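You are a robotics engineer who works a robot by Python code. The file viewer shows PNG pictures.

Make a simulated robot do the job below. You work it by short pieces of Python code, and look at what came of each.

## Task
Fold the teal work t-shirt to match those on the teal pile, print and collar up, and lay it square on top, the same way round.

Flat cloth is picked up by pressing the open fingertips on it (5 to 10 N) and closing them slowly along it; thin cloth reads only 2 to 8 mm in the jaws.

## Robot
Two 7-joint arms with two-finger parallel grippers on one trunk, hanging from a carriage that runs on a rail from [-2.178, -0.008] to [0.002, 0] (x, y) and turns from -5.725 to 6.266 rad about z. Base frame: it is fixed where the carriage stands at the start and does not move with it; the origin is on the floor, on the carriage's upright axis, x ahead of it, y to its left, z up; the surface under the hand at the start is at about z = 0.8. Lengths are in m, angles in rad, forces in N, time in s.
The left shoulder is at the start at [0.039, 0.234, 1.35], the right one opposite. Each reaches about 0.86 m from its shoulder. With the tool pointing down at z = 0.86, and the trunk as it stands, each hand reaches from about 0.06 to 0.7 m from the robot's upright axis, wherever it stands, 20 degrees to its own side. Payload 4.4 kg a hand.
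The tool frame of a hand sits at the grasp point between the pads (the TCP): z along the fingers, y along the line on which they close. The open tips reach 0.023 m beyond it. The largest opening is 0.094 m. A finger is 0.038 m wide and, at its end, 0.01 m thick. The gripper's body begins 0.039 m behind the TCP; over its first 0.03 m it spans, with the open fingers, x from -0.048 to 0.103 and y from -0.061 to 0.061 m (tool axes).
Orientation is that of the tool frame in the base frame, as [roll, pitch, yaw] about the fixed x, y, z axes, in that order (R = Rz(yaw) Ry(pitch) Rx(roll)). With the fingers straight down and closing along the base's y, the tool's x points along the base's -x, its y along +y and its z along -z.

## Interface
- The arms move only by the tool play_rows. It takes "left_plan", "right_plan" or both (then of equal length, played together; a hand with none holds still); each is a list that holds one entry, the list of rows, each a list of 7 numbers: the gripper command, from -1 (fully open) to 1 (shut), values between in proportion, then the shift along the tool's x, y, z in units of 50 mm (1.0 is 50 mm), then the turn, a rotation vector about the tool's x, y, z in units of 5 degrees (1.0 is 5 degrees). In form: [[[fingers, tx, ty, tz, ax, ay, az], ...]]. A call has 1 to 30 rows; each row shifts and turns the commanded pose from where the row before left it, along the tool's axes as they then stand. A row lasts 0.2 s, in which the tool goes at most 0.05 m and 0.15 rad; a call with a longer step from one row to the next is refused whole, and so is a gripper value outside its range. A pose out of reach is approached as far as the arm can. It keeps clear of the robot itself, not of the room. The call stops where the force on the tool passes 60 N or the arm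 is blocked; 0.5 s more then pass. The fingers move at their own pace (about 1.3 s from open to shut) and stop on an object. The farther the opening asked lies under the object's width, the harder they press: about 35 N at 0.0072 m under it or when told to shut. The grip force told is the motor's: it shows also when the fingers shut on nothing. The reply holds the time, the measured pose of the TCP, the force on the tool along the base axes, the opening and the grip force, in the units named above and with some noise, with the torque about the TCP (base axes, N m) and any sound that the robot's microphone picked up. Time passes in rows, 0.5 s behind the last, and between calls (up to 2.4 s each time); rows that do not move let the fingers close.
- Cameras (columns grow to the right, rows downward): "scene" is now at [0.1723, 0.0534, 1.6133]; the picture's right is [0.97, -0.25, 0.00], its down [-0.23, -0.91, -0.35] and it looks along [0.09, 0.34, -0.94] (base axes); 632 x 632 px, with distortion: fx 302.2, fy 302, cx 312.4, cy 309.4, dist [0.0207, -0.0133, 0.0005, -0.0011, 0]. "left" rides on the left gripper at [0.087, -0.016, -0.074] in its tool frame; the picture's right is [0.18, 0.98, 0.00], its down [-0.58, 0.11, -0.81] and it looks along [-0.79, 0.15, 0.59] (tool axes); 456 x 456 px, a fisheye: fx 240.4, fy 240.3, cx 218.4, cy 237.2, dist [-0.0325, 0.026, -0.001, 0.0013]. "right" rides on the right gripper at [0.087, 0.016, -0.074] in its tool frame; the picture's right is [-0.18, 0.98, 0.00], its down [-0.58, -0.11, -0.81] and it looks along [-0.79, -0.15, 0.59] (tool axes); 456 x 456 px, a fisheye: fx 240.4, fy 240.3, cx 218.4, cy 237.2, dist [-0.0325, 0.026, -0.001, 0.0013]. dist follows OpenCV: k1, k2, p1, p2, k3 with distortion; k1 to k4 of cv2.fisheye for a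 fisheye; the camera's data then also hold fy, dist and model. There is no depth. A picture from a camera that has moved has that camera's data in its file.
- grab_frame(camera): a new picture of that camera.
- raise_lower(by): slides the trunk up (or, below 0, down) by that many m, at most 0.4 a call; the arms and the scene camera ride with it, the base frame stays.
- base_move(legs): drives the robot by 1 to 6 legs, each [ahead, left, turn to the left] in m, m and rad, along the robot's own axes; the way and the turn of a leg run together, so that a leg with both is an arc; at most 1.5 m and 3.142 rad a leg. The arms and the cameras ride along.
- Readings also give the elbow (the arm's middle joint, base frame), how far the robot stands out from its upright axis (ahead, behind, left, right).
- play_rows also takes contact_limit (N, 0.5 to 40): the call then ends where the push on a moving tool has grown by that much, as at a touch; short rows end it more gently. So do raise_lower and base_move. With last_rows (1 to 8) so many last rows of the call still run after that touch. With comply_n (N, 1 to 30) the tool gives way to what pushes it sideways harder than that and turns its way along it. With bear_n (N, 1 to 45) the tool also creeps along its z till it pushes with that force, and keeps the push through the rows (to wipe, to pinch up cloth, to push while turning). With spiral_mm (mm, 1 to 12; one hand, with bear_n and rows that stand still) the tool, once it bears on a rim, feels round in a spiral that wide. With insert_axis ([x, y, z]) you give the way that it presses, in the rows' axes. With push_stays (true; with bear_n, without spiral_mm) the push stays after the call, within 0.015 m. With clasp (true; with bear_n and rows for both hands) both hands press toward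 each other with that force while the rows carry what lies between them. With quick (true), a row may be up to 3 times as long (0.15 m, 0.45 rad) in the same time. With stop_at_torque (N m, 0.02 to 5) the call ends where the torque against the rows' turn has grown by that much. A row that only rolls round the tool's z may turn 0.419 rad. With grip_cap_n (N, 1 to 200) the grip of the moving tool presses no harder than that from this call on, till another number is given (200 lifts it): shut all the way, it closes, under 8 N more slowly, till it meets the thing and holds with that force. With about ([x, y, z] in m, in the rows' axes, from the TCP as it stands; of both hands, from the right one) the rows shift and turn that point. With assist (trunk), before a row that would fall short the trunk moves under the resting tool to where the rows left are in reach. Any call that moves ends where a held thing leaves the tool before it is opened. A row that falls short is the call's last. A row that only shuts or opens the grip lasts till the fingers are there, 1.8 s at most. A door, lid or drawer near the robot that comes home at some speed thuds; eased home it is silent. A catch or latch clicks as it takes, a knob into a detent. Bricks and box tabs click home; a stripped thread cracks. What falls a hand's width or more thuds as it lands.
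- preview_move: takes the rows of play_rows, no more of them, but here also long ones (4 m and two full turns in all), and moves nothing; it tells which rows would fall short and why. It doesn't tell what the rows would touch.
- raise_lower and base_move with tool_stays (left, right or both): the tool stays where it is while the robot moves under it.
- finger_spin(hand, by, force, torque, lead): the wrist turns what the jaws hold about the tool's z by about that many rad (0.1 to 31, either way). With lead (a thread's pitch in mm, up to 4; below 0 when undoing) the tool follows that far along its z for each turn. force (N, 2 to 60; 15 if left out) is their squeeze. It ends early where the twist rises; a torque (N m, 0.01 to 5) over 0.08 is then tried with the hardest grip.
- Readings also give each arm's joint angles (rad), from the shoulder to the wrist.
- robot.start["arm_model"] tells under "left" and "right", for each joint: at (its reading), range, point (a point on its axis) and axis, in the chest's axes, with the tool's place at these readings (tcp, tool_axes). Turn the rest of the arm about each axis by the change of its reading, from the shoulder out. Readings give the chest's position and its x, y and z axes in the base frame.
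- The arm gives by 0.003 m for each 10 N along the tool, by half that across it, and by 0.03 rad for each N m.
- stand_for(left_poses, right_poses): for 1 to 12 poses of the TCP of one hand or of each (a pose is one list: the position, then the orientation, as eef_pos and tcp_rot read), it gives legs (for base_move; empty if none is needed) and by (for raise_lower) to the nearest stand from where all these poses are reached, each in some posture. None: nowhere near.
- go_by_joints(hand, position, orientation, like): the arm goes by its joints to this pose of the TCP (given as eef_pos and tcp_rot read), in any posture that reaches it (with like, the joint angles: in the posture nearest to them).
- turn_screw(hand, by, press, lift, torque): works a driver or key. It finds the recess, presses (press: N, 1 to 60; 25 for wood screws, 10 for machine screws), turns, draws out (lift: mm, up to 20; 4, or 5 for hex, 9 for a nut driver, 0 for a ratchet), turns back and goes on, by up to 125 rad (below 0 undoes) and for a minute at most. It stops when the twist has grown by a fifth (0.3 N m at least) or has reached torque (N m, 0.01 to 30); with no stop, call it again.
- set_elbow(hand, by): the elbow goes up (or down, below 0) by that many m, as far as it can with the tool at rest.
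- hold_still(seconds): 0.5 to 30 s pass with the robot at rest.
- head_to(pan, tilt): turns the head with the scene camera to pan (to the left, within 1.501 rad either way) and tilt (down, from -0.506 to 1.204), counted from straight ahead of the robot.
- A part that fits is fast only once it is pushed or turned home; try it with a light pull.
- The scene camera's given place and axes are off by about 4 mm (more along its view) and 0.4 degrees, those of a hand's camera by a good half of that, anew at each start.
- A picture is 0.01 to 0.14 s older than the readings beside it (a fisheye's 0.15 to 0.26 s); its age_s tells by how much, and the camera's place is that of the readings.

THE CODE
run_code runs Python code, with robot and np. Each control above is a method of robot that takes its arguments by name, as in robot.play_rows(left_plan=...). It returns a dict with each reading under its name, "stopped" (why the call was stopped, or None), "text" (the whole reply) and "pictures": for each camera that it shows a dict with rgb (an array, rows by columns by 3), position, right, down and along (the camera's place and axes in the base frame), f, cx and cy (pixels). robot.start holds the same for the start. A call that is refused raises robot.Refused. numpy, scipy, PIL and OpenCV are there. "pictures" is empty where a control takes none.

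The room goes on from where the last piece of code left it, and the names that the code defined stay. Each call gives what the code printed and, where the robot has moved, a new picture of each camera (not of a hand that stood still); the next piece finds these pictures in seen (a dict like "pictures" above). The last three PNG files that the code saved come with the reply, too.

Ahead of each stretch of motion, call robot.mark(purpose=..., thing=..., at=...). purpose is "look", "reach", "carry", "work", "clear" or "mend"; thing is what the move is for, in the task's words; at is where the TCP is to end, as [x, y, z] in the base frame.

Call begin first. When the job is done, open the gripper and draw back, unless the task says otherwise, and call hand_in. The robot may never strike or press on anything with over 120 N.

Request:
begin()

```text
The code runs in /workdir/runs/start0.
clock: 0.0
left_eef_pos: [0.2718, 0.3571, 1.081]
left_tcp_rot: [-3.142, 0.0, -3.142]
left_ft_force: [0.0, 0.0, 0.0]
left_wrist_torque: [0.0, 0.0, 0.0]
left_grip_width: 0.0941
left_gripper_force: 0.0
left_joint angles: [-0.225, 1.075, 0.049, 2.498, 1.117, -1.836, 0.796]
left_elbow: [0.029, 0.565, 1.171]
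right_eef_pos: [0.4818, 0.0318, 1.036]
right_tcp_rot: [3.142, 0.0, 3.142]
right_ft_force: [0.0, 0.0, 0.0]
right_wrist_torque: [0.0, 0.0, 0.0]
right_grip_width: 0.0941
right_gripper_force: 0.1
right_joint angles: [1.033, 0.18, -1.299, 1.576, 1.037, -1.717, 1.285]
right_elbow: [0.364, -0.272, 1.166]
trunk travel left (down, up): [-0.487, 0.283]
robot x, y, heading: [-0.0015, -0.0054, -0.004]
stands out: [0.53, 0.09, 0.65, 0.34]
chest position: [-0.0014, -0.0, 1.3502]
chest axes: [[1.0, 0.0, 0.0], [0.0, 1.0, 0.0], [0.0, 0.0, 1.0]]
head pan, tilt: [1.319, 1.216]
at 0 s; pictures: scene, right, left
```

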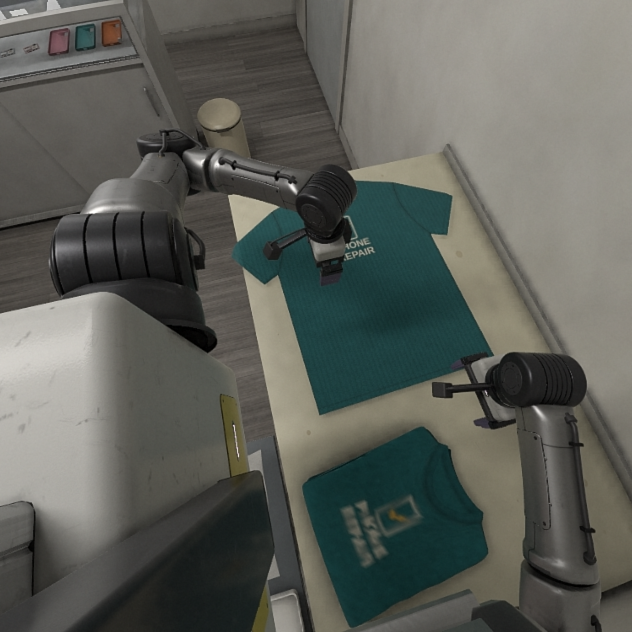

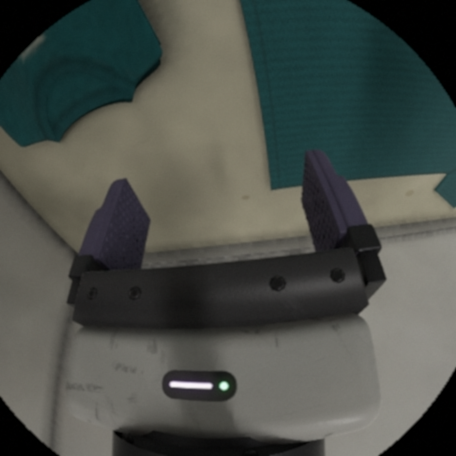

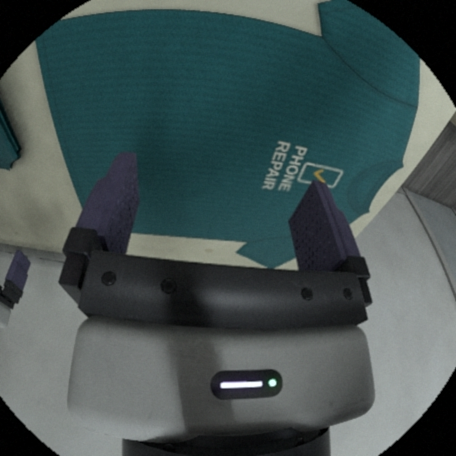

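```python
import numpy as np, cv2, json
from PIL import Image
print(robot.start.keys())
for k,v in robot.start['pictures'].items():
    print(k,{a:(b if a!='rgb' else b.shape) for a,b in v.items()})
print(robot.start['arm_model'])
print(robot.start['text'])
```

```text
dict_keys(['stopped', 'text', 'clock', 'left_eef_pos', 'left_tcp_rot', 'left_ft_force', 'left_wrist_torque', 'left_grip_width', 'left_gripper_force', 'left_joint angles', 'left_elbow', 'right_eef_pos', 'right_tcp_rot', 'right_ft_force', 'right_wrist_torque', 'right_grip_width', 'right_gripper_force', 'right_joint angles', 'right_elbow', 'trunk travel left (down, up)', 'robot x, y, heading', 'stands out', 'chest position', 'chest axes', 'head pan, tilt', 'pictures', 'arm_model'])
scene {'position': array([0.1723, 0.0534, 1.6133]), 'right': array([ 0.9685, -0.249 ,  0.    ]), 'down': array([-0.2335, -0.9083, -0.3471]), 'along': array([ 0.0864,  0.3361, -0.9378]), 'f': 302.2, 'cx': 312.4, 'cy': 309.4, 'fy': 302.0, 'dist': array([ 0.0207, -0.0133,  0.0005, -0.0011,  0.    ]), 'model': 'radial', 'age_s': 0.091, 'rgb': (632, 632, 3)}
right {'position': array([0.3933, 0.0489, 1.1099]), 'right': array([1.852e-01, 9.828e-01, 1.000e-04]), 'down': array([ 0.5811, -0.1096,  0.8064]), 'along': array([ 0.7925, -0.1493, -0.5913]), 'f': 240.4, 'cx': 218.4, 'cy': 237.2, 'fy': 240.3, 'dist': array([-0.0325,  0.026 , -0.001 ,  0.0013]), 'model': 'fisheye', 'age_s': 0.165, 'rgb': (456, 456, 3)}
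left {'position': array([0.1852, 0.342 , 1.1551]), 'right': array([-1.832e-01,  9.830e-01, -1.000e-04]), 'down': array([0.5819, 0.1086, 0.806 ]), 'along': array([ 0.7924,  0.1476, -0.592 ]), 'f': 240.4, 'cx': 218.4, 'cy': 237.2, 'fy': 240.3, 'dist': array([-0.0325,  0.026 , -0.001 ,  0.0013]), 'model': 'fisheye', 'age_s': 0.181, 'rgb': (456, 456, 3)}
{'left': {'at': [-0.2255, 1.07512, 0.04904, 2.49774, 1.11719, -1.83556, 0.7957], 'range': [[-1.15192, 2.96706], [-0.40143, 2.56563], [-2.56563, 2.56563], [0.03491, 2.51327], [-2.86234, 2.86234], [-2.00713, 2.00713], [-3.00197, 3.00197]], 'point': [[0.04, 0.1614, 0.0], [0.04, 0.2343, 0.0], [0.028, 0.3332, -0.0521], [0.0309, 0.5645, -0.1793], [0.1238, 0.5098, -0.1652], [0.2733, 0.3572, -0.1073], [0.2733, 0.3571, -0.1623]], 'axis': [[0.0, -1.0, 0.0], [0.9747, 0.0, -0.2237], [0.1064, -0.8796, 0.4636], [-0.1487, -0.4751, -0.8673], [-0.6753, 0.6895, -0.2619], [-0.7145, -0.6996, 0.0005], [0.0002, 0.0005, 1.0]], 'slides': [False, False, False, False, False, False, False], 'tcp': [0.2733, 0.3571, -0.2693], 'tool_axes': [[-1.0, 0.0002, 0.0002], [0.0002, 1.0, -0.0005], [-0.0002, -0.0005, -1.0]]}, 'right': {'at': [1.03358, 0.17942, -1.29835, 1.5769, 1.03742, -1.71775, 1.28386], 'range': [[-1.15192, 2.96706], [-0.40143, 2.56563], [-2.56563, 2.56563], [0.03491, 2.51327], [-2.86234, 2.86234], [-2.00713, 2.00713], [-3.00197, 3.00197]], 'point': [[0.04, -0.1614, 0.0], [0.04, -0.2344, 0.0], [0.135, -0.2544, -0.0566], [0.3655, -0.2715, -0.1841], [0.4212, -0.1781, -0.1845], [0.4832, 0.0319, -0.1522], [0.4832, 0.0319, -0.2072]], 'axis': [[0.0, -1.0, 0.0], [-0.5117, 0.0, -0.8591], [0.8454, -0.1784, -0.5035], [0.4516, -0.2648, 0.852], [0.2802, 0.9487, 0.1463], [0.959, -0.2833, 0.0004], [0.0004, -0.0002, -1.0]], 'slides': [False, False, False, False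, False, False, False], 'tcp': [0.4833, 0.0318, -0.3142], 'tool_axes': [[-1.0, 0.0003, -0.0004], [0.0003, 1.0, -0.0002], [0.0004, -0.0002, -1.0]]}}
clock: 0.0
left_eef_pos: [0.2718, 0.3571, 1.081]
left_tcp_rot: [-3.142, 0.0, -3.142]
left_ft_force: [0.0, 0.0, 0.0]
left_wrist_torque: [0.0, 0.0, 0.0]
left_grip_width: 0.0941
left_gripper_force: 0.0
left_joint angles: [-0.225, 1.075, 0.049, 2.498, 1.117, -1.836, 0.796]
left_elbow: [0.029, 0.565, 1.171]
right_eef_pos: [0.4818, 0.0318, 1.036]
right_tcp_rot: [3.142, 0.0, 3.142]
right_ft_force: [0.0, 0.0, 0.0]
right_wrist_torque: [0.0, 0.0, 0.0]
right_grip_width: 0.0941
right_gripper_force: 0.1
right_joint angles: [1.033, 0.18, -1.299, 1.576, 1.037, -1.717, 1.285]
right_elbow: [0.364, -0.272, 1.166]
trunk travel left (down, up): [-0.487, 0.283]
robot x, y, heading: [-0.0015, -0.0054, -0.004]
stands out: [0.53, 0.09, 0.65, 0.34]
chest position: [-0.0014, -0.0, 1.3502]
chest axes: [[1.0, 0.0, 0.0], [0.0, 1.0, 0.0], [0.0, 0.0, 1.0]]
head pan, tilt: [1.319, 1.216]
at 0 s; pictures: none, as the robot has not moved
```

```python
from scipy.spatial.transform import Rotation as Rot
def proj(cam,P):
    P=np.asarray(P,float); sh=P.shape[:-1]; P=P.reshape(-1,3)-cam['position']
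    X=P@cam['right'];Y=P@cam['down'];Z=P@cam['along']
    d=cam['dist']
    if cam['model']=='fisheye':
        r=np.hypot(X,Y); th=np.arctan2(r,Z)
        td=th*(1+d[0]*th**2+d[1]*th**4+d[2]*th**6+d[3]*th**8)
        s=td/np.maximum(r,1e-9); x=X*s;y=Y*s; bad=th>1.4
    else:
        Zs=np.maximum(Z,1e-6); a=X/Zs;b=Y/Zs;r2=a*a+b*b
        k=1+d[0]*r2+d[1]*r2**2+d[4]*r2**3
        x=a*k+2*d[2]*a*b+d[3]*(r2+2*a*a); y=b*k+d[2]*(r2+2*b*b)+2*d[3]*a*b; bad=(Z<=0)|(r2>3.0)
    u=cam['f']*x+cam['cx'];v=cam['fy']*y+cam['cy']
    u[bad]=-100;v[bad]=-100
    return np.stack([u,v],-1).reshape(*sh,2)
def ray(cam,uv):
    uv=np.asarray(uv,float).reshape(-1,1,2)
    K=np.array([[cam['f'],0,cam['cx']],[0,cam['fy'],cam['cy']],[0,0,1]])
    if cam['model']=='fisheye': n=cv2.fisheye.undistortPoints(uv,K,np.array(cam['dist']))
    else: n=cv2.undistortPoints(uv,K,np.array(cam['dist']))
    n=n.reshape(-1,2)
    D=n[:,:1]*cam['right']+n[:,1:]*cam['down']+cam['along']
    return D/np.linalg.norm(D,axis=1,keepdims=True)
def bp(cam,uv,z=0.8):
    D=ray(cam,uv); t=(z-cam['position'][2])/D[:,2]
    return cam['position']+D*t[:,None]
def tri(obs):
    A=np.zeros((3,3));b=np.zeros(3)
    for cam,uv in obs:
        d=ray(cam,uv)[0];M=np.eye(3)-np.outer(d,d);A+=M;b+=M@cam['position']
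    p=np.linalg.solve(A,b)
    return p,[np.round(proj(c,p)-np.array(uv),1) for c,uv in obs]
def ortho(cam,z=0.8,xr=(0.0,0.9),yr=(-0.5,0.9),res=0.0012,grid=True,gain=1.0):
    # picture: up = +x, left = +y
    xs=np.arange(xr[1],xr[0],-res);ys=np.arange(yr[1],yr[0],-res)
    Yg,Xg=np.meshgrid(ys,xs)
    uv=proj(cam,np.stack([Xg,Yg,np.full_like(Xg,z)],-1)).astype(np.float32)
    im=cv2.remap(np.ascontiguousarray(cam['rgb']),uv[...,0],uv[...,1],cv2.INTER_CUBIC)
    im=np.clip(im.astype(float)*gain,0,255).astype(np.uint8)
    if grid:
        ov=im.copy()
        st=0.1 if res>0.0007 else 0.05
        for x in np.arange(np.ceil(xr[0]/st)*st,xr[1],st):
            r=int(round((xr[1]-x)/res));cv2.line(ov,(0,r),(im.shape[1],r),(255,255,0),1);cv2.putText(im,f'{x:.2f}',(2,r-2),0,0.4,(255,60,60),1);cv2.putText(ov,f'{x:.2f}',(2,r-2),0,0.4,(255,60,60),1)
        for y in np.arange(np.ceil(yr[0]/st)*st,yr[1],st):
            c=int(round((yr[1]-y)/res));cv2.line(ov,(c,0),(c,im.shape[0]),(255,255,0),1);cv2.putText(im,f'{y:.2f}',(c+2,12),0,0.4,(255,60,60),1);cv2.putText(ov,f'{y:.2f}',(c+2,12),0,0.4,(255,60,60),1)
        im=cv2.addWeighted(ov,0.3,im,0.7,0)
    return im
def save(im,n): Image.fromarray(im).save(n)
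def zoom(cam,box,s=4,gain=1.0):
    x0,y0,x1,y1=box
    return np.clip(cv2.resize(cam['rgb'][y0:y1,x0:x1],None,fx=s,fy=s,interpolation=cv2.INTER_CUBIC)*float(gain),0,255).astype(np.uint8)
S0=robot.start['pictures']
save(ortho(S0['scene'],gain=1.4),'o1.png');save(ortho(S0['left'],gain=1.3),'o2.png');save(ortho(S0['right'],gain=1.5),'o3.png')
```

```text
at 0 s; pictures: o1.png, o2.png, o3.png
```

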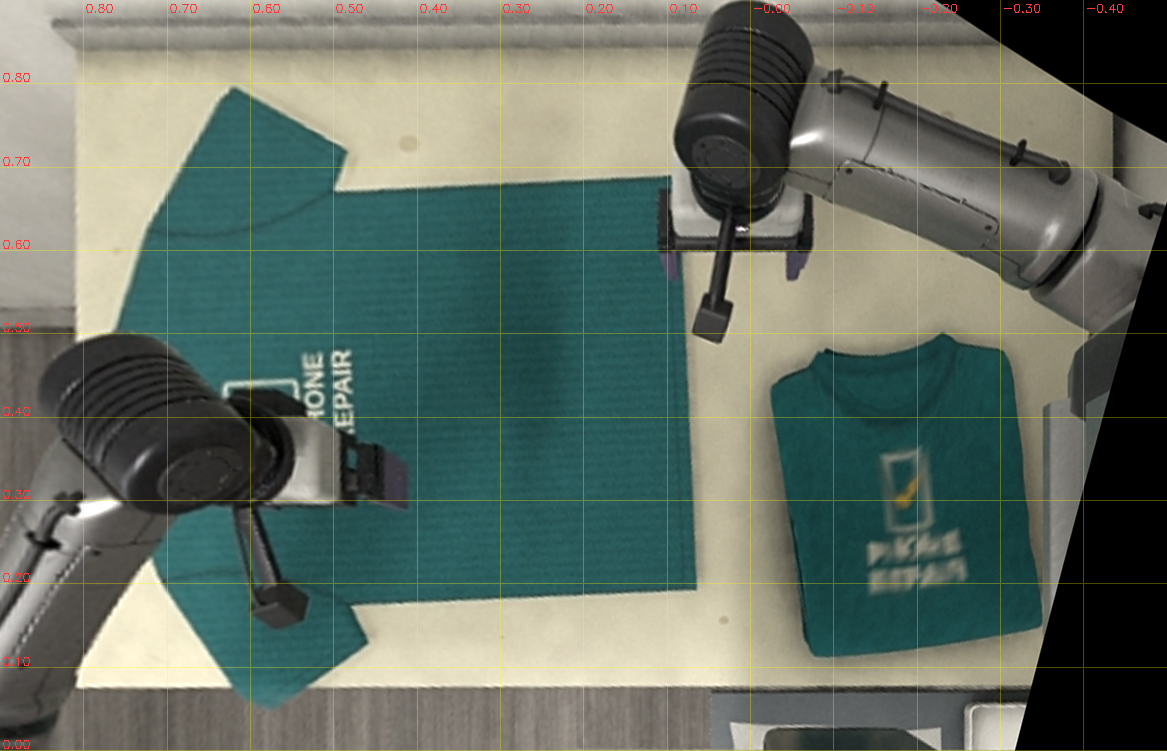

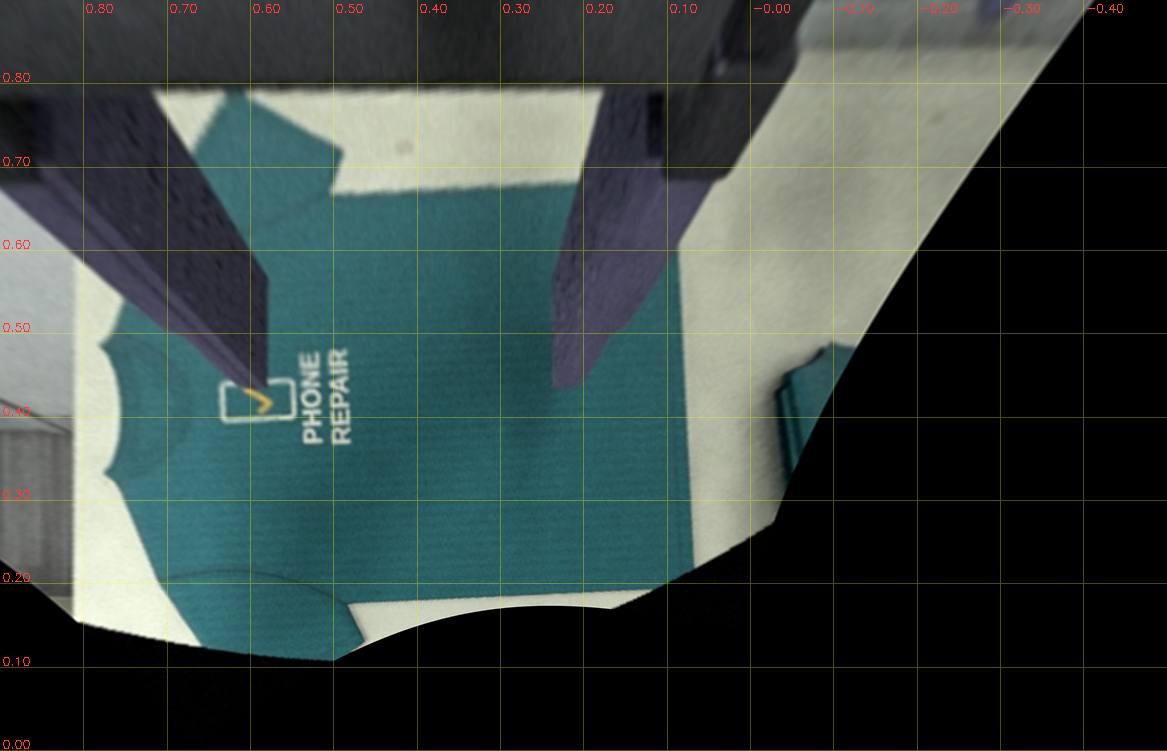

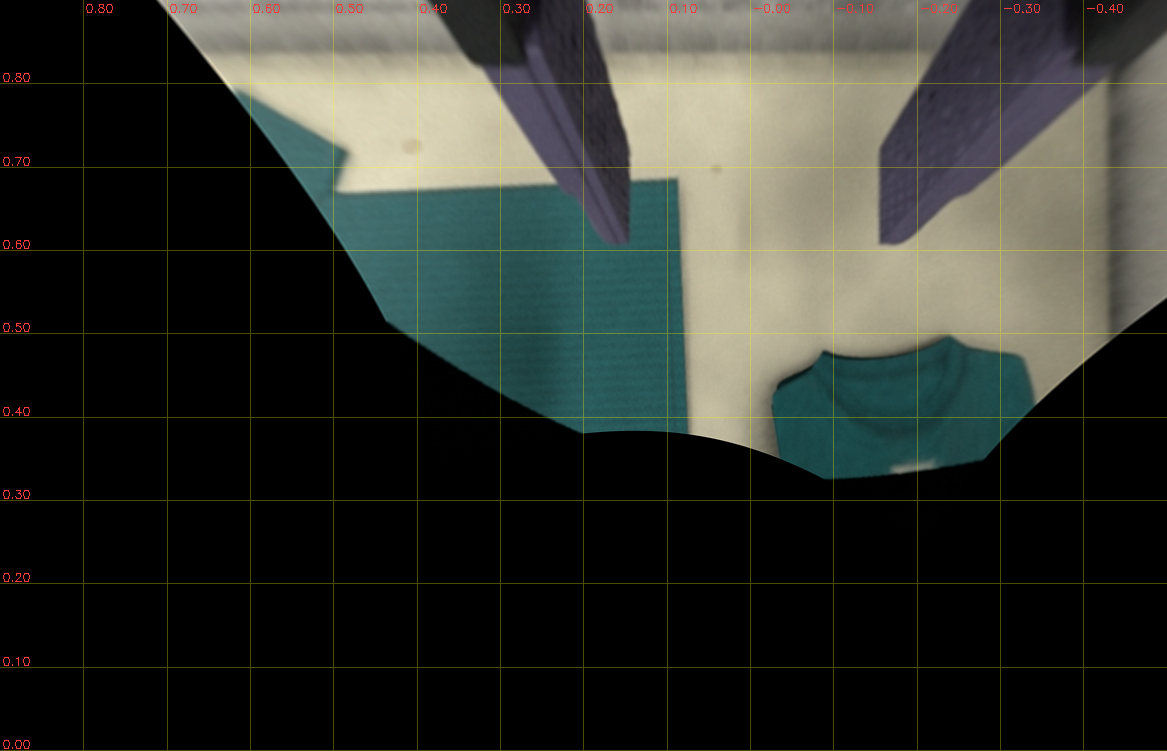

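```python
save(zoom(S0['scene'],(280,400,520,632),4,1.8),'z1.png')
save(zoom(S0['right'],(0,0,200,180),5,1.8),'z2.png')
save(zoom(S0['left'],(0,60,100,200),6,1.8),'z3.png')
```

```text
at 0 s; pictures: z1.png, z2.png, z3.png
```

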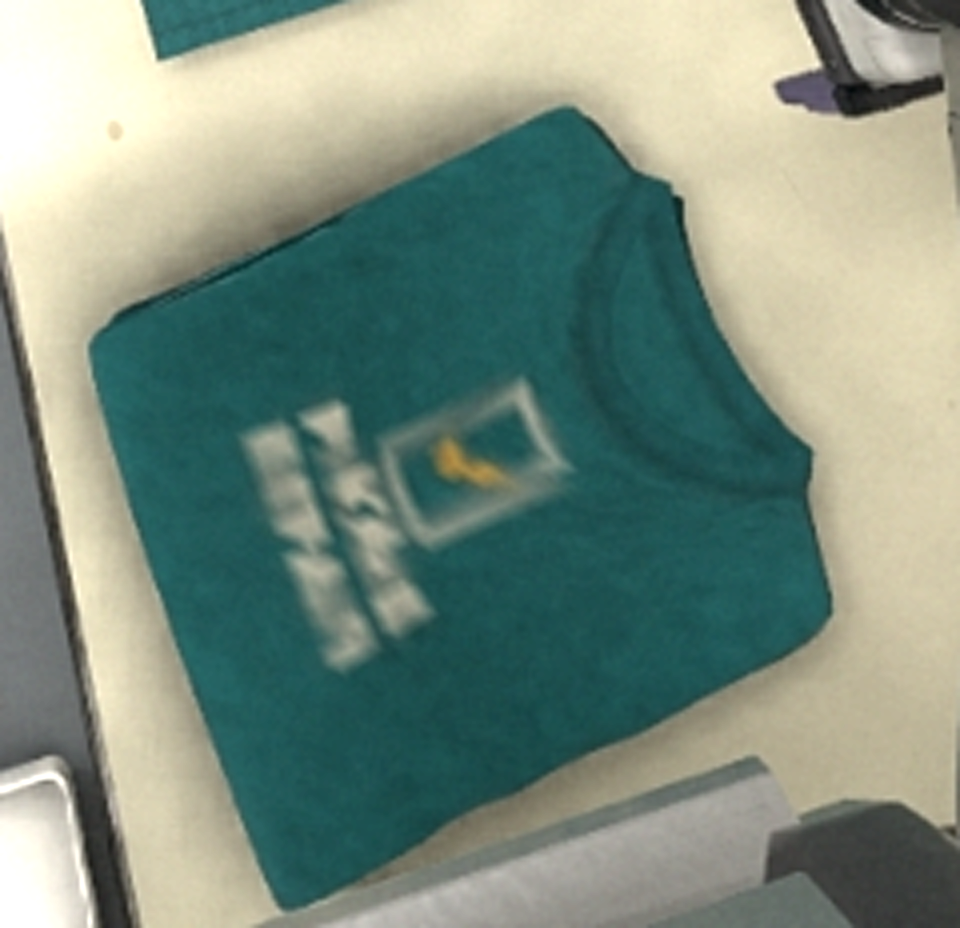

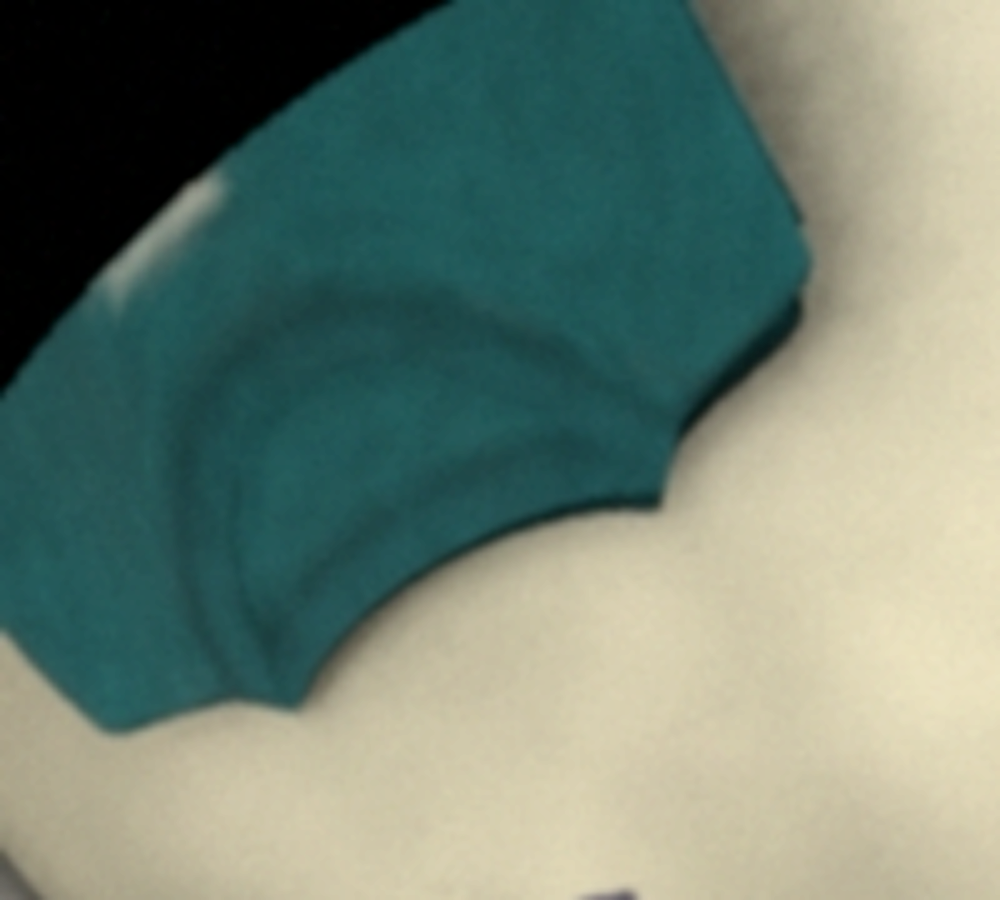

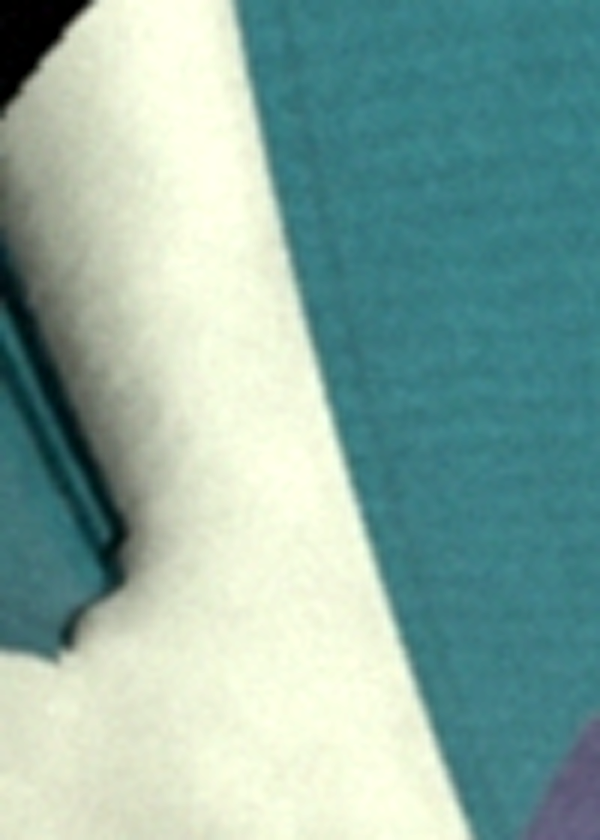

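```python
np.set_printoptions(precision=4,suppress=True,linewidth=160)
def uz(p,off,s): return ((p[0]+0.5)/s-0.5+off[0],(p[1]+0.5)/s-0.5+off[1])
sc,rc,lc=S0['scene'],S0['right'],S0['left']
for n,a,b in [('collarL',(670,183),(661,500)),('collarR',(812,452),(298,710)),('shL',(572,105),(812,262)),('shR',(832,612),(115,735)),('neck',(572,345),(300,285))]:
    print(n,tri([(sc,uz(a,(280,400),4)),(rc,uz(b,(0,0),5))]))
print('collarL w left',tri([(sc,uz((670,183),(280,400),4)),(rc,uz((661,500),(0,0),5)),(lc,uz((60,655),(0,60),6))]))
print('shL w left',tri([(sc,uz((572,105),(280,400),4)),(rc,uz((812,262),(0,0),5)),(lc,uz((118,582),(0,60),6))]))
save(ortho(sc,0.802,(0.0,0.85),(0.0,0.85),0.0008,gain=1.5),'o1.png')
save(ortho(lc,0.802,(0.0,0.85),(0.0,0.85),0.0008,gain=1.3),'o2.png')
save(zoom(sc,(0,0,632,632),2,1.4),'z1.png')
```

```text
collarL (array([ 0.4726, -0.0786,  0.8169]), [array([0.2, 0.1]), array([ 0. , -0.3])])
collarR (array([ 0.495 , -0.2269,  0.8124]), [array([-0.5,  0.1]), array([0.1, 0.6])])
shL (array([ 0.423 , -0.019 ,  0.8386]), [array([-0.9, -0.7]), array([-1.6,  1.7])])
shR (array([ 0.4681, -0.2917,  0.8265]), [array([-0.5,  0. ]), array([0.1, 0.5])])
neck (array([ 0.3781, -0.1383,  0.8339]), [array([-0.6, -0.2]), array([-0.3,  1. ])])
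collarL w left (array([ 0.4752, -0.0796,  0.8114]), [array([0.4, 0.1]), array([1.2, 0.1]), array([-0.5, -0.5])])
shL w left (array([ 0.4284, -0.0198,  0.8246]), [array([-0.7, -1.1]), array([1.7, 4. ]), array([-1.8, -1.8])])
at 0 s; pictures: o1.png, o2.png, z1.png
```

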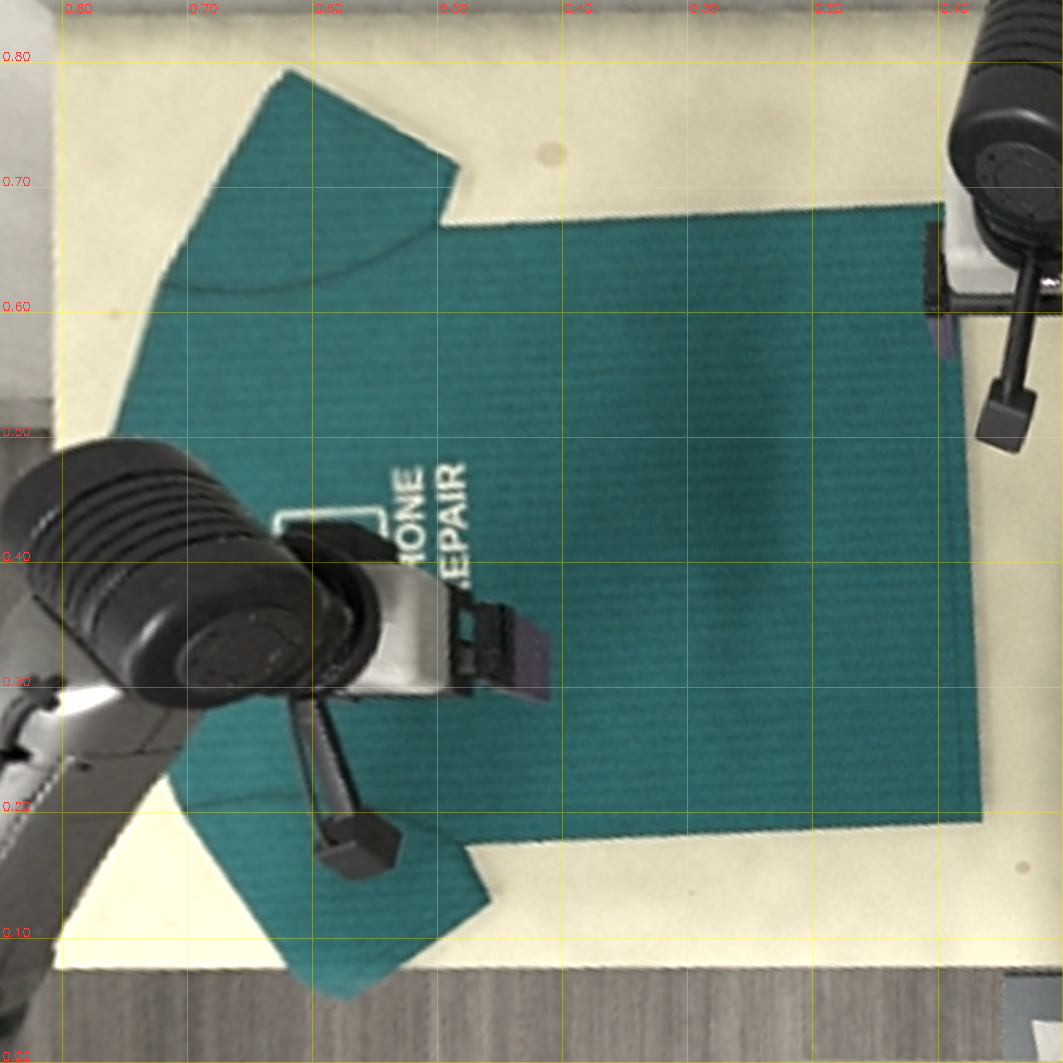

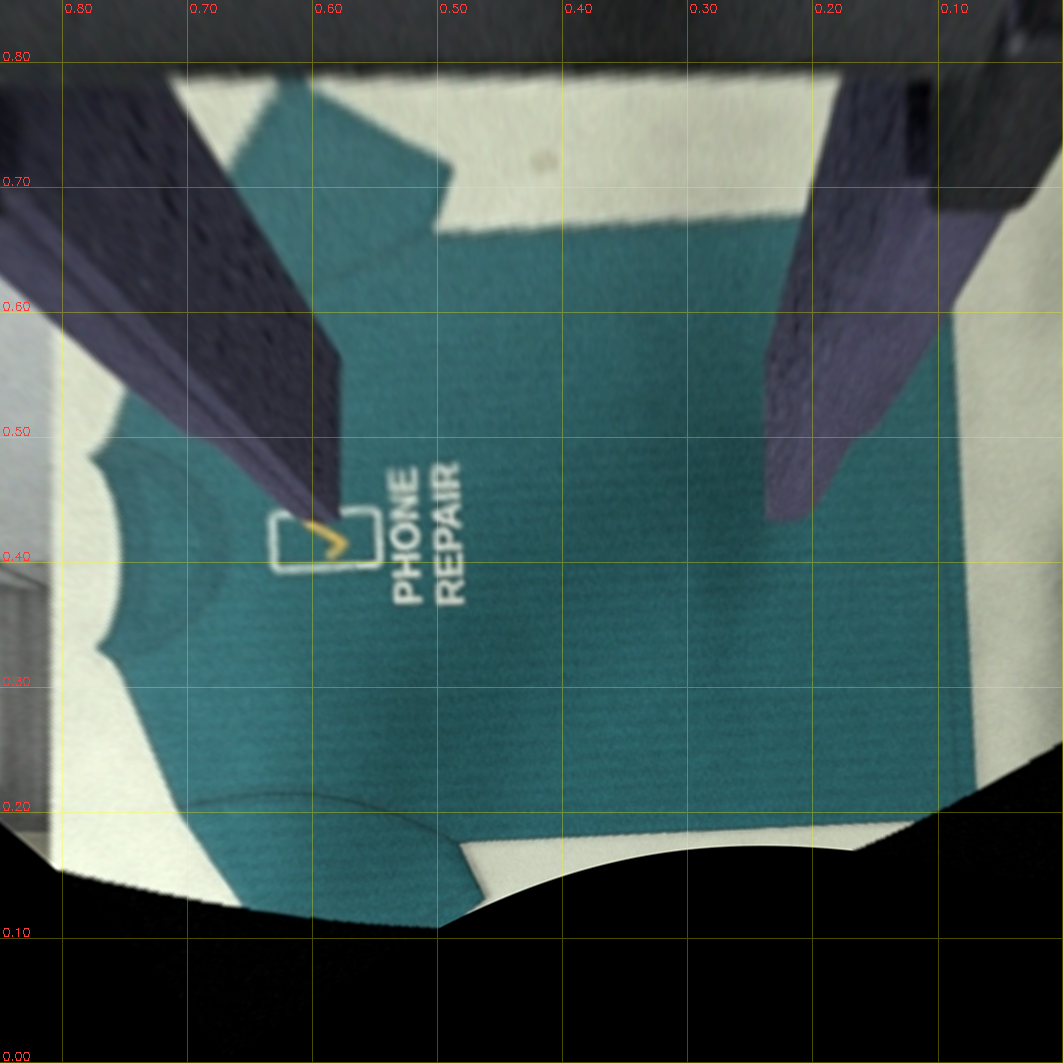

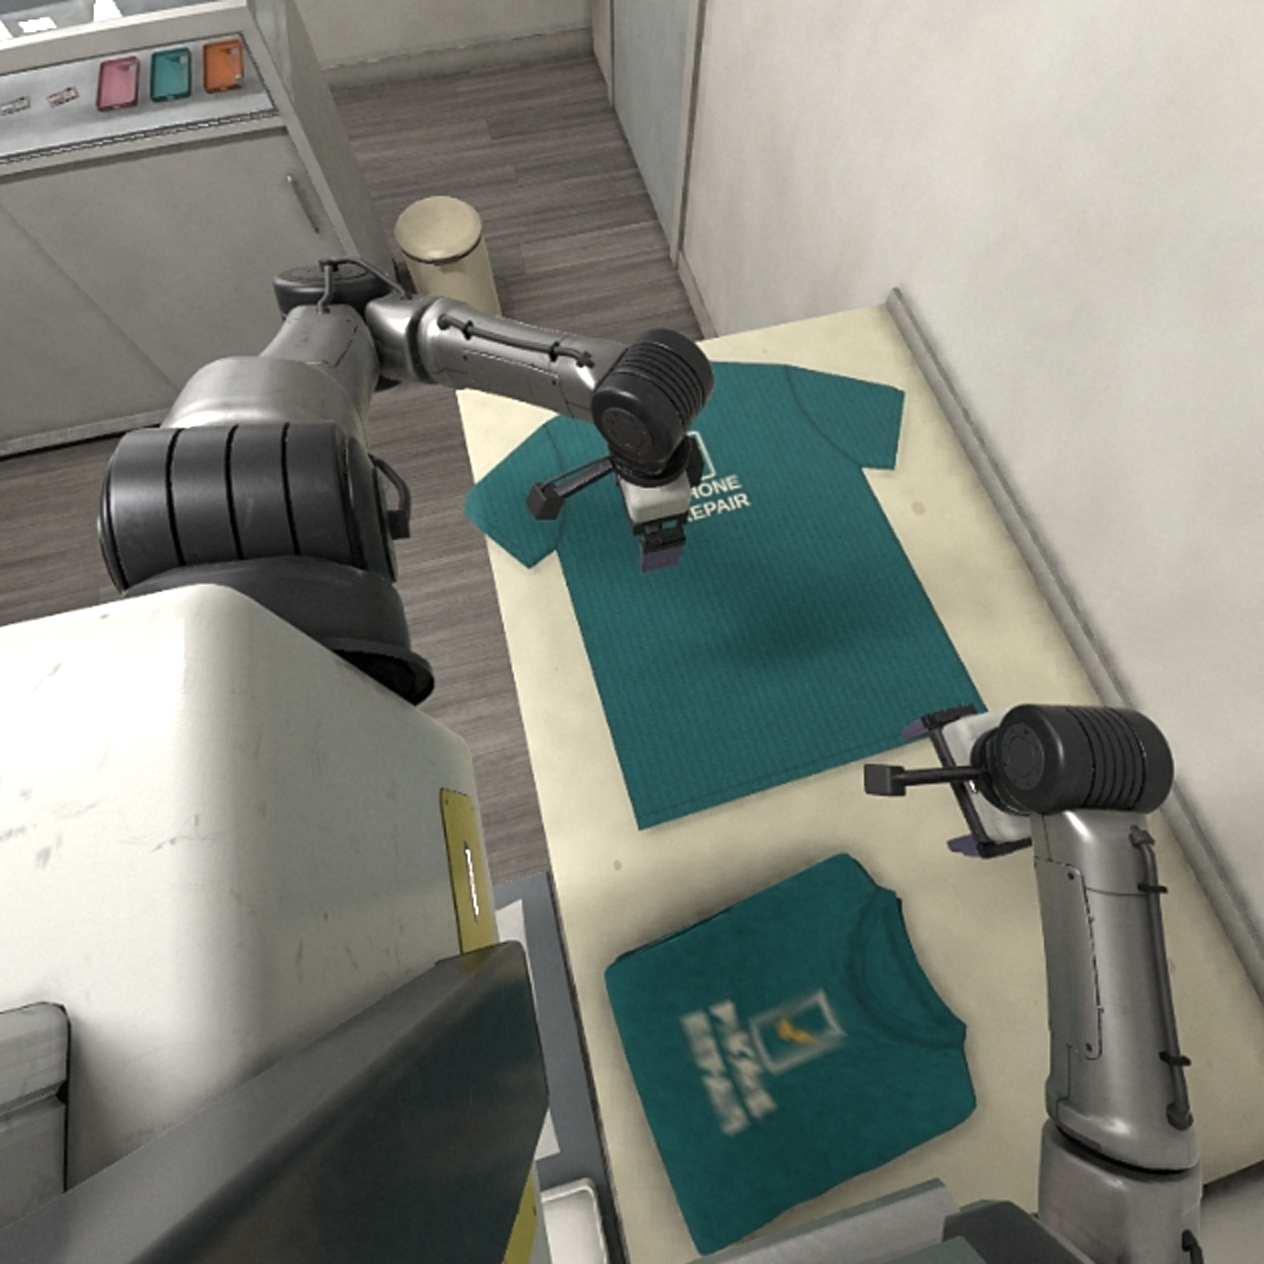

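```python
save(ortho(sc,0.83,(0.05,0.55),(-0.42,0.08),0.0005,gain=1.7),'o1.png')
save(ortho(rc,0.83,(0.05,0.55),(-0.42,0.08),0.0005,gain=1.7),'o2.png')
# shirt landmarks from ortho pictures (px -> m)
def px(p,xr1=0.85,yr1=0.85,res=0.0008): return np.array([xr1-p[1]*res,yr1-p[0]*res])
LM=dict(hemN=px((982,821)),hemF=px((944,203)),pitN=px((466,846)),pitF=px((441,226)),slF_low=px((459,166)),slF_tip=px((287,69)),slN_low=px((490,900)),shF=px((162,283)),shN=px((185,808)),colF=px((88,457)),colN=px((95,648)))
for k,v in LM.items(): print(k,v)
hc=(LM['hemN']+LM['hemF'])/2; pc=(LM['pitN']+LM['pitF'])/2
ax=(pc-hc)/np.linalg.norm(pc-hc); print(hc,pc,np.degrees(np.arctan2(ax[1],ax[0])), np.linalg.norm(LM['hemN']-LM['hemF']))
lat=np.array([ax[1],-ax[0]])
for k,v in LM.items(): print(k,np.array([(v-hc)@lat,(v-hc)@ax]))
```

```text
hemN [0.1932 0.0644]
hemF [0.6876 0.0948]
pitN [0.1732 0.4772]
pitF [0.6692 0.4972]
slF_low [0.7172 0.4828]
slF_tip [0.7948 0.6204]
slN_low [0.13  0.458]
shF [0.6236 0.7204]
shN [0.2036 0.702 ]
colF [0.4844 0.7796]
colN [0.3316 0.774 ]
[0.4404 0.0796] [0.4212 0.4872] 92.69692443544217 0.495333746074301
hemN [-0.2476 -0.0036]
hemF [0.2476 0.0036]
pitN [-0.2482  0.4097]
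pitF [0.2482 0.4064]
slF_low [0.2955 0.3897]
slF_tip [0.3795 0.5235]
slN_low [-0.2923  0.3926]
shF [0.2131 0.6315]
shN [-0.2073  0.6329]
colF [0.0769 0.6972]
colN [-0.076   0.6988]
at 0 s; pictures: o1.png, o2.png
```

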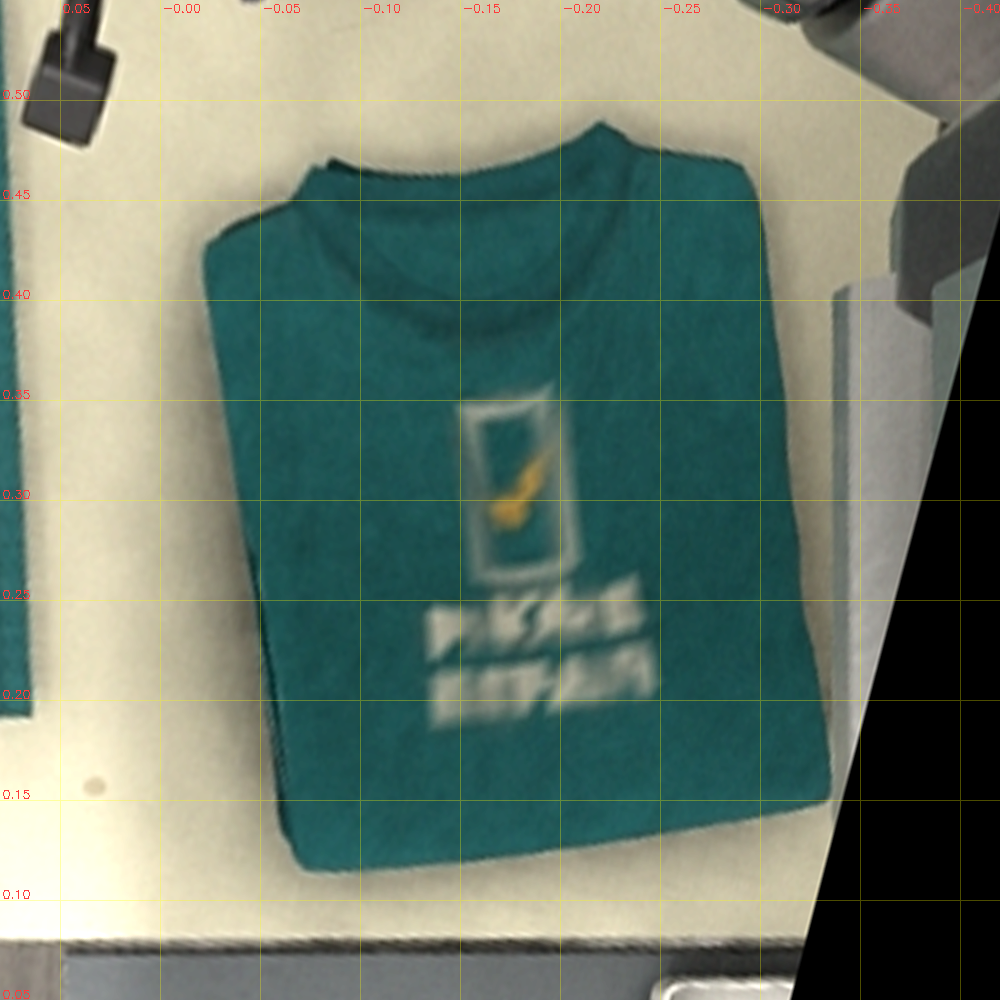

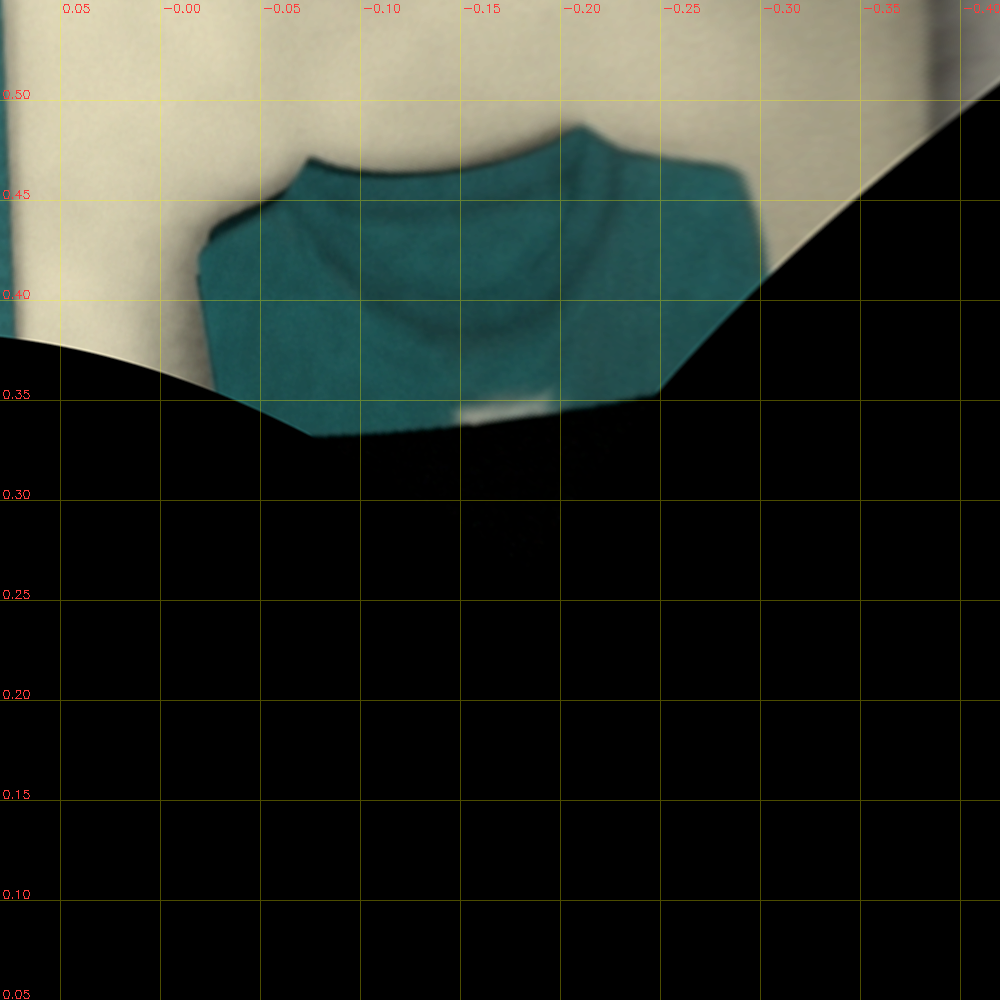

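```python
from scipy.spatial.transform import Slerp
R0=np.diag([-1.,1.,-1.])
def Rz(d): return Rot.from_euler('z',d,degrees=True).as_matrix()
def Rax(a,d): return Rot.from_rotvec(np.array(a,float)/np.linalg.norm(a)*np.radians(d)).as_matrix()
def Rdown(yaw): return Rz(yaw)@R0
def gcmd(w): return float(np.clip(1-2*w/0.094,-1,1))
ST={'r':robot.start}
def pose(h,r=None):
    r=r or ST['r']
    return np.array(r[h+'_eef_pos'],float),Rot.from_euler('xyz',r[h+'_tcp_rot']).as_matrix()
def rows_from(start,seq):
    p,R=start;out=[]
    for q,Q,g in seq:
        t=R.T@(np.array(q)-p)/0.05; w=Rot.from_matrix(R.T@Q).as_rotvec()/np.radians(5)
        out.append([float(g)]+[float(v) for v in t]+[float(v) for v in w]); p,R=np.array(q),Q
    return out
def ease(n):
    t=np.arange(1,n+1)/n
    return 0.35*t+0.65*(t*t*(3-2*t))
def slerp(A,B,t): return A@Rot.from_rotvec(Rot.from_matrix(A.T@B).as_rotvec()*t).as_matrix()
def show(r):
    for k in ['stopped','clock','left_eef_pos','left_tcp_rot','left_ft_force','left_grip_width','left_gripper_force','left_joint angles','left_elbow','right_eef_pos','right_tcp_rot','right_ft_force','right_grip_width','right_gripper_force','right_joint angles','right_elbow','robot x, y, heading','chest position']:
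        print(k,r.get(k))
def play(L=None,Rr=None,**kw):
    a={}
    if L is not None: a['left_plan']=[rows_from(pose('left'),L)]
    if Rr is not None: a['right_plan']=[rows_from(pose('right'),Rr)]
    r=robot.play_rows(**a,**kw); ST['r']=r; return r
def prev(L=None,Rr=None):
    a={}
    if L is not None: a['left_plan']=[rows_from(pose('left'),L)]
    if Rr is not None: a['right_plan']=[rows_from(pose('right'),Rr)]
    return robot.preview_move(**a)
TH=2.6
ax=np.array([-np.sin(np.radians(TH)),np.cos(np.radians(TH)),0]);lat=np.array([ax[1],-ax[0],0])
hc3=np.array([0.4402,0.079,0])
def SP(u,s,z): return hc3+lat*u+ax*s+np.array([0,0,z])
RL=Rdown(TH-90);RR=Rdown(TH+90)
print(RL,RR)
ZT=0.825
def both(lst,sL=0.61,sR=0.05):
    return [(SP(u,sL,z),Rax(ax,t)@RL,0) for u,z,t in lst],[(SP(u,sR,z),Rax(ax,t)@RR,0) for u,z,t in lst]
print('tilt -25 z axis',(Rax(ax,-25)@RL)[:,2])
L,Rr=both([(-0.137,ZT,0),(-0.06,ZT+0.13,0),(0.02,ZT+0.26,0),(-0.12,ZT+0.13,-15),(-0.27,ZT+0.003,-30)])
r=prev(L,Rr);print(r['text'])
L,Rr=both([(-0.137,ZT,0),(0.005,ZT,0),(-0.12,ZT+0.12,0),(-0.24,ZT+0.24,0),(-0.12,ZT+0.12,10),(0.005,ZT+0.003,25)])
r=prev(L,Rr);print(r['text'])
```

```text
[[-0.0454  0.999   0.    ]
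 [ 0.999   0.0454  0.    ]
 [ 0.      0.     -1.    ]] [[ 0.0454 -0.999   0.    ]
 [-0.999  -0.0454  0.    ]
 [ 0.      0.     -1.    ]]
tilt -25 z axis [ 0.4222  0.0192 -0.9063]
every row is in reach
left hand would fall short: row 6 (row 6: the arm is stretched; short by 0.04 m and 0.052 rad; the last pose is in reach with the trunk moved by -0.1 m; with assist the robot looks for a place from which the rows are in reach)
right hand would fall short: row 6 (row 6: joint 2 at its end (1 is at the shoulder); short by 0.005 m and 0.0 rad; the last pose is in reach with the trunk moved by -0.15 m; with assist the robot looks for a place from which the rows are in reach)
at 0 s; pictures: scene
```

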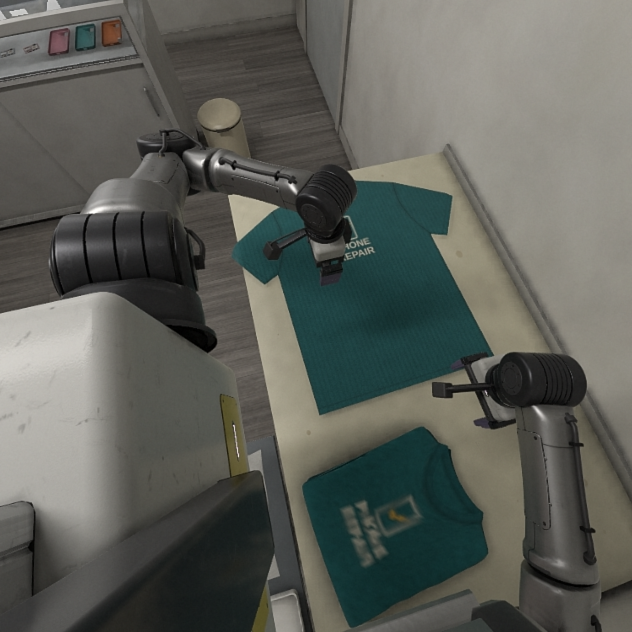

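```python
for u1 in (-0.29,-0.305):
  for sL in (0.60,0.615):
    u2=u1+0.272
    L,Rr=both([(-0.137,ZT,0),(-0.06,ZT+0.13,0),(0.01,ZT+0.26,0),(-0.14,ZT+0.13,-15),(u1+0.02,ZT+0.003,-30),(u1-0.02,ZT+0.07,-25),(u2,ZT+0.06,0),(u2,ZT,0),(u2-0.12,ZT+0.12,0),(u2-0.24,ZT+0.24,0),(u2-0.12,ZT+0.12,10),(u2-0.005,ZT+0.003,25),(u2+0.02,ZT+0.06,15)],sL=sL)
    r=prev(L,Rr);print(u1,sL,r['text'])
```

```text
-0.29 0.6 left hand would fall short: row 12 (row 12: the arm is stretched; short by 0.016 m and 0.017 rad; another posture of the arm reaches the last pose; with assist the robot looks for a place from which the rows are in reach)
-0.29 0.615 left hand would fall short: row 12, 13 (row 12: the arm is stretched; short by 0.026 m and 0.035 rad; another posture of the arm reaches the last pose; with assist the robot looks for a place from which the rows are in reach)
-0.305 0.6 left hand would fall short: row 12 (row 12: the arm is stretched; short by 0.007 m and 0.017 rad; another posture of the arm reaches the last pose; with assist the robot looks for a place from which the rows are in reach)
-0.305 0.615 left hand would fall short: row 12 (row 12: the arm is stretched; short by 0.016 m and 0.017 rad; another posture of the arm reaches the last pose; with assist the robot looks for a place from which the rows are in reach)
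at 0 s; pictures: scene
```

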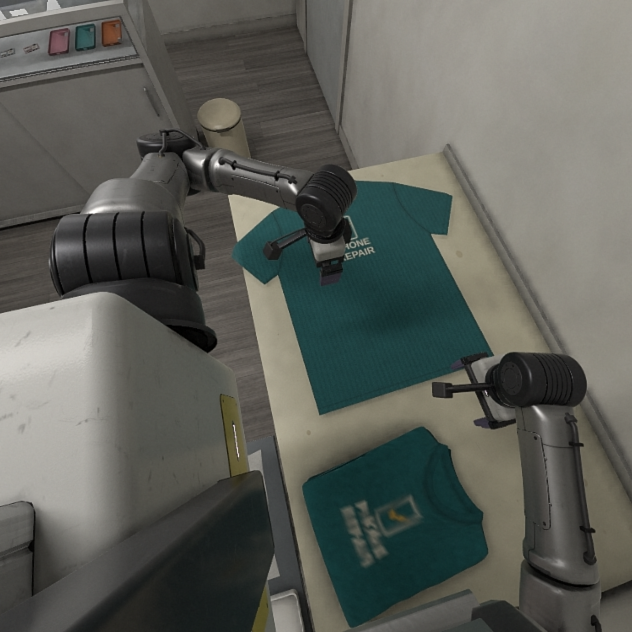

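```python
def goto_seq(h,p1,R1,w0,w1,n,zpow=1.0):
    p0,Ra=pose(h);out=[]
    for t in ease(n):
        p=p0+(p1-p0)*t; p[2]=p0[2]+(p1[2]-p0[2])*t**zpow
        out.append((p,slerp(Ra,R1,t),gcmd(w0+(w1-w0)*min(1,t*1.3))))
    return out
sL,sR=0.613,0.047
U1=-0.136
W=0.056
pL=SP(U1,sL,0.838);pR=SP(U1,sR,0.838)
L=goto_seq('left',pL,RL,0.094,W,16,1.3);Rr=goto_seq('right',pR,RR,0.094,W,16,1.3)
print(prev(L,Rr)['text'])
robot.mark(purpose='reach',thing='teal work t-shirt, near fold line',at=[float(v) for v in pL])
r=play(L,Rr);show(r)
```

```text
every row is in reach
stopped None
clock 3.7
left_eef_pos [0.276, 0.6849, 0.8375]
left_tcp_rot [3.142, 0.003, 1.62]
left_ft_force [-0.2, -0.8, 0.8]
left_grip_width 0.057
left_gripper_force 0.1
left_joint angles [-0.248, 1.096, -0.14, 1.171, 1.26, -1.04, -1.864]
left_elbow [0.026, 0.566, 1.173]
right_eef_pos [0.3026, 0.1196, 0.838]
right_tcp_rot [-3.138, 0.002, -1.522]
right_ft_force [-0.6, -0.3, 0.1]
right_grip_width 0.0577
right_gripper_force 0.1
right_joint angles [0.873, -0.037, -1.855, 1.466, 0.873, -1.309, 0.084]
right_elbow [0.319, -0.19, 1.103]
robot x, y, heading [-0.0015, -0.0054, -0.004]
chest position [-0.0013, -0.0001, 1.3498]
at 4 s; pictures: scene, right, left
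```

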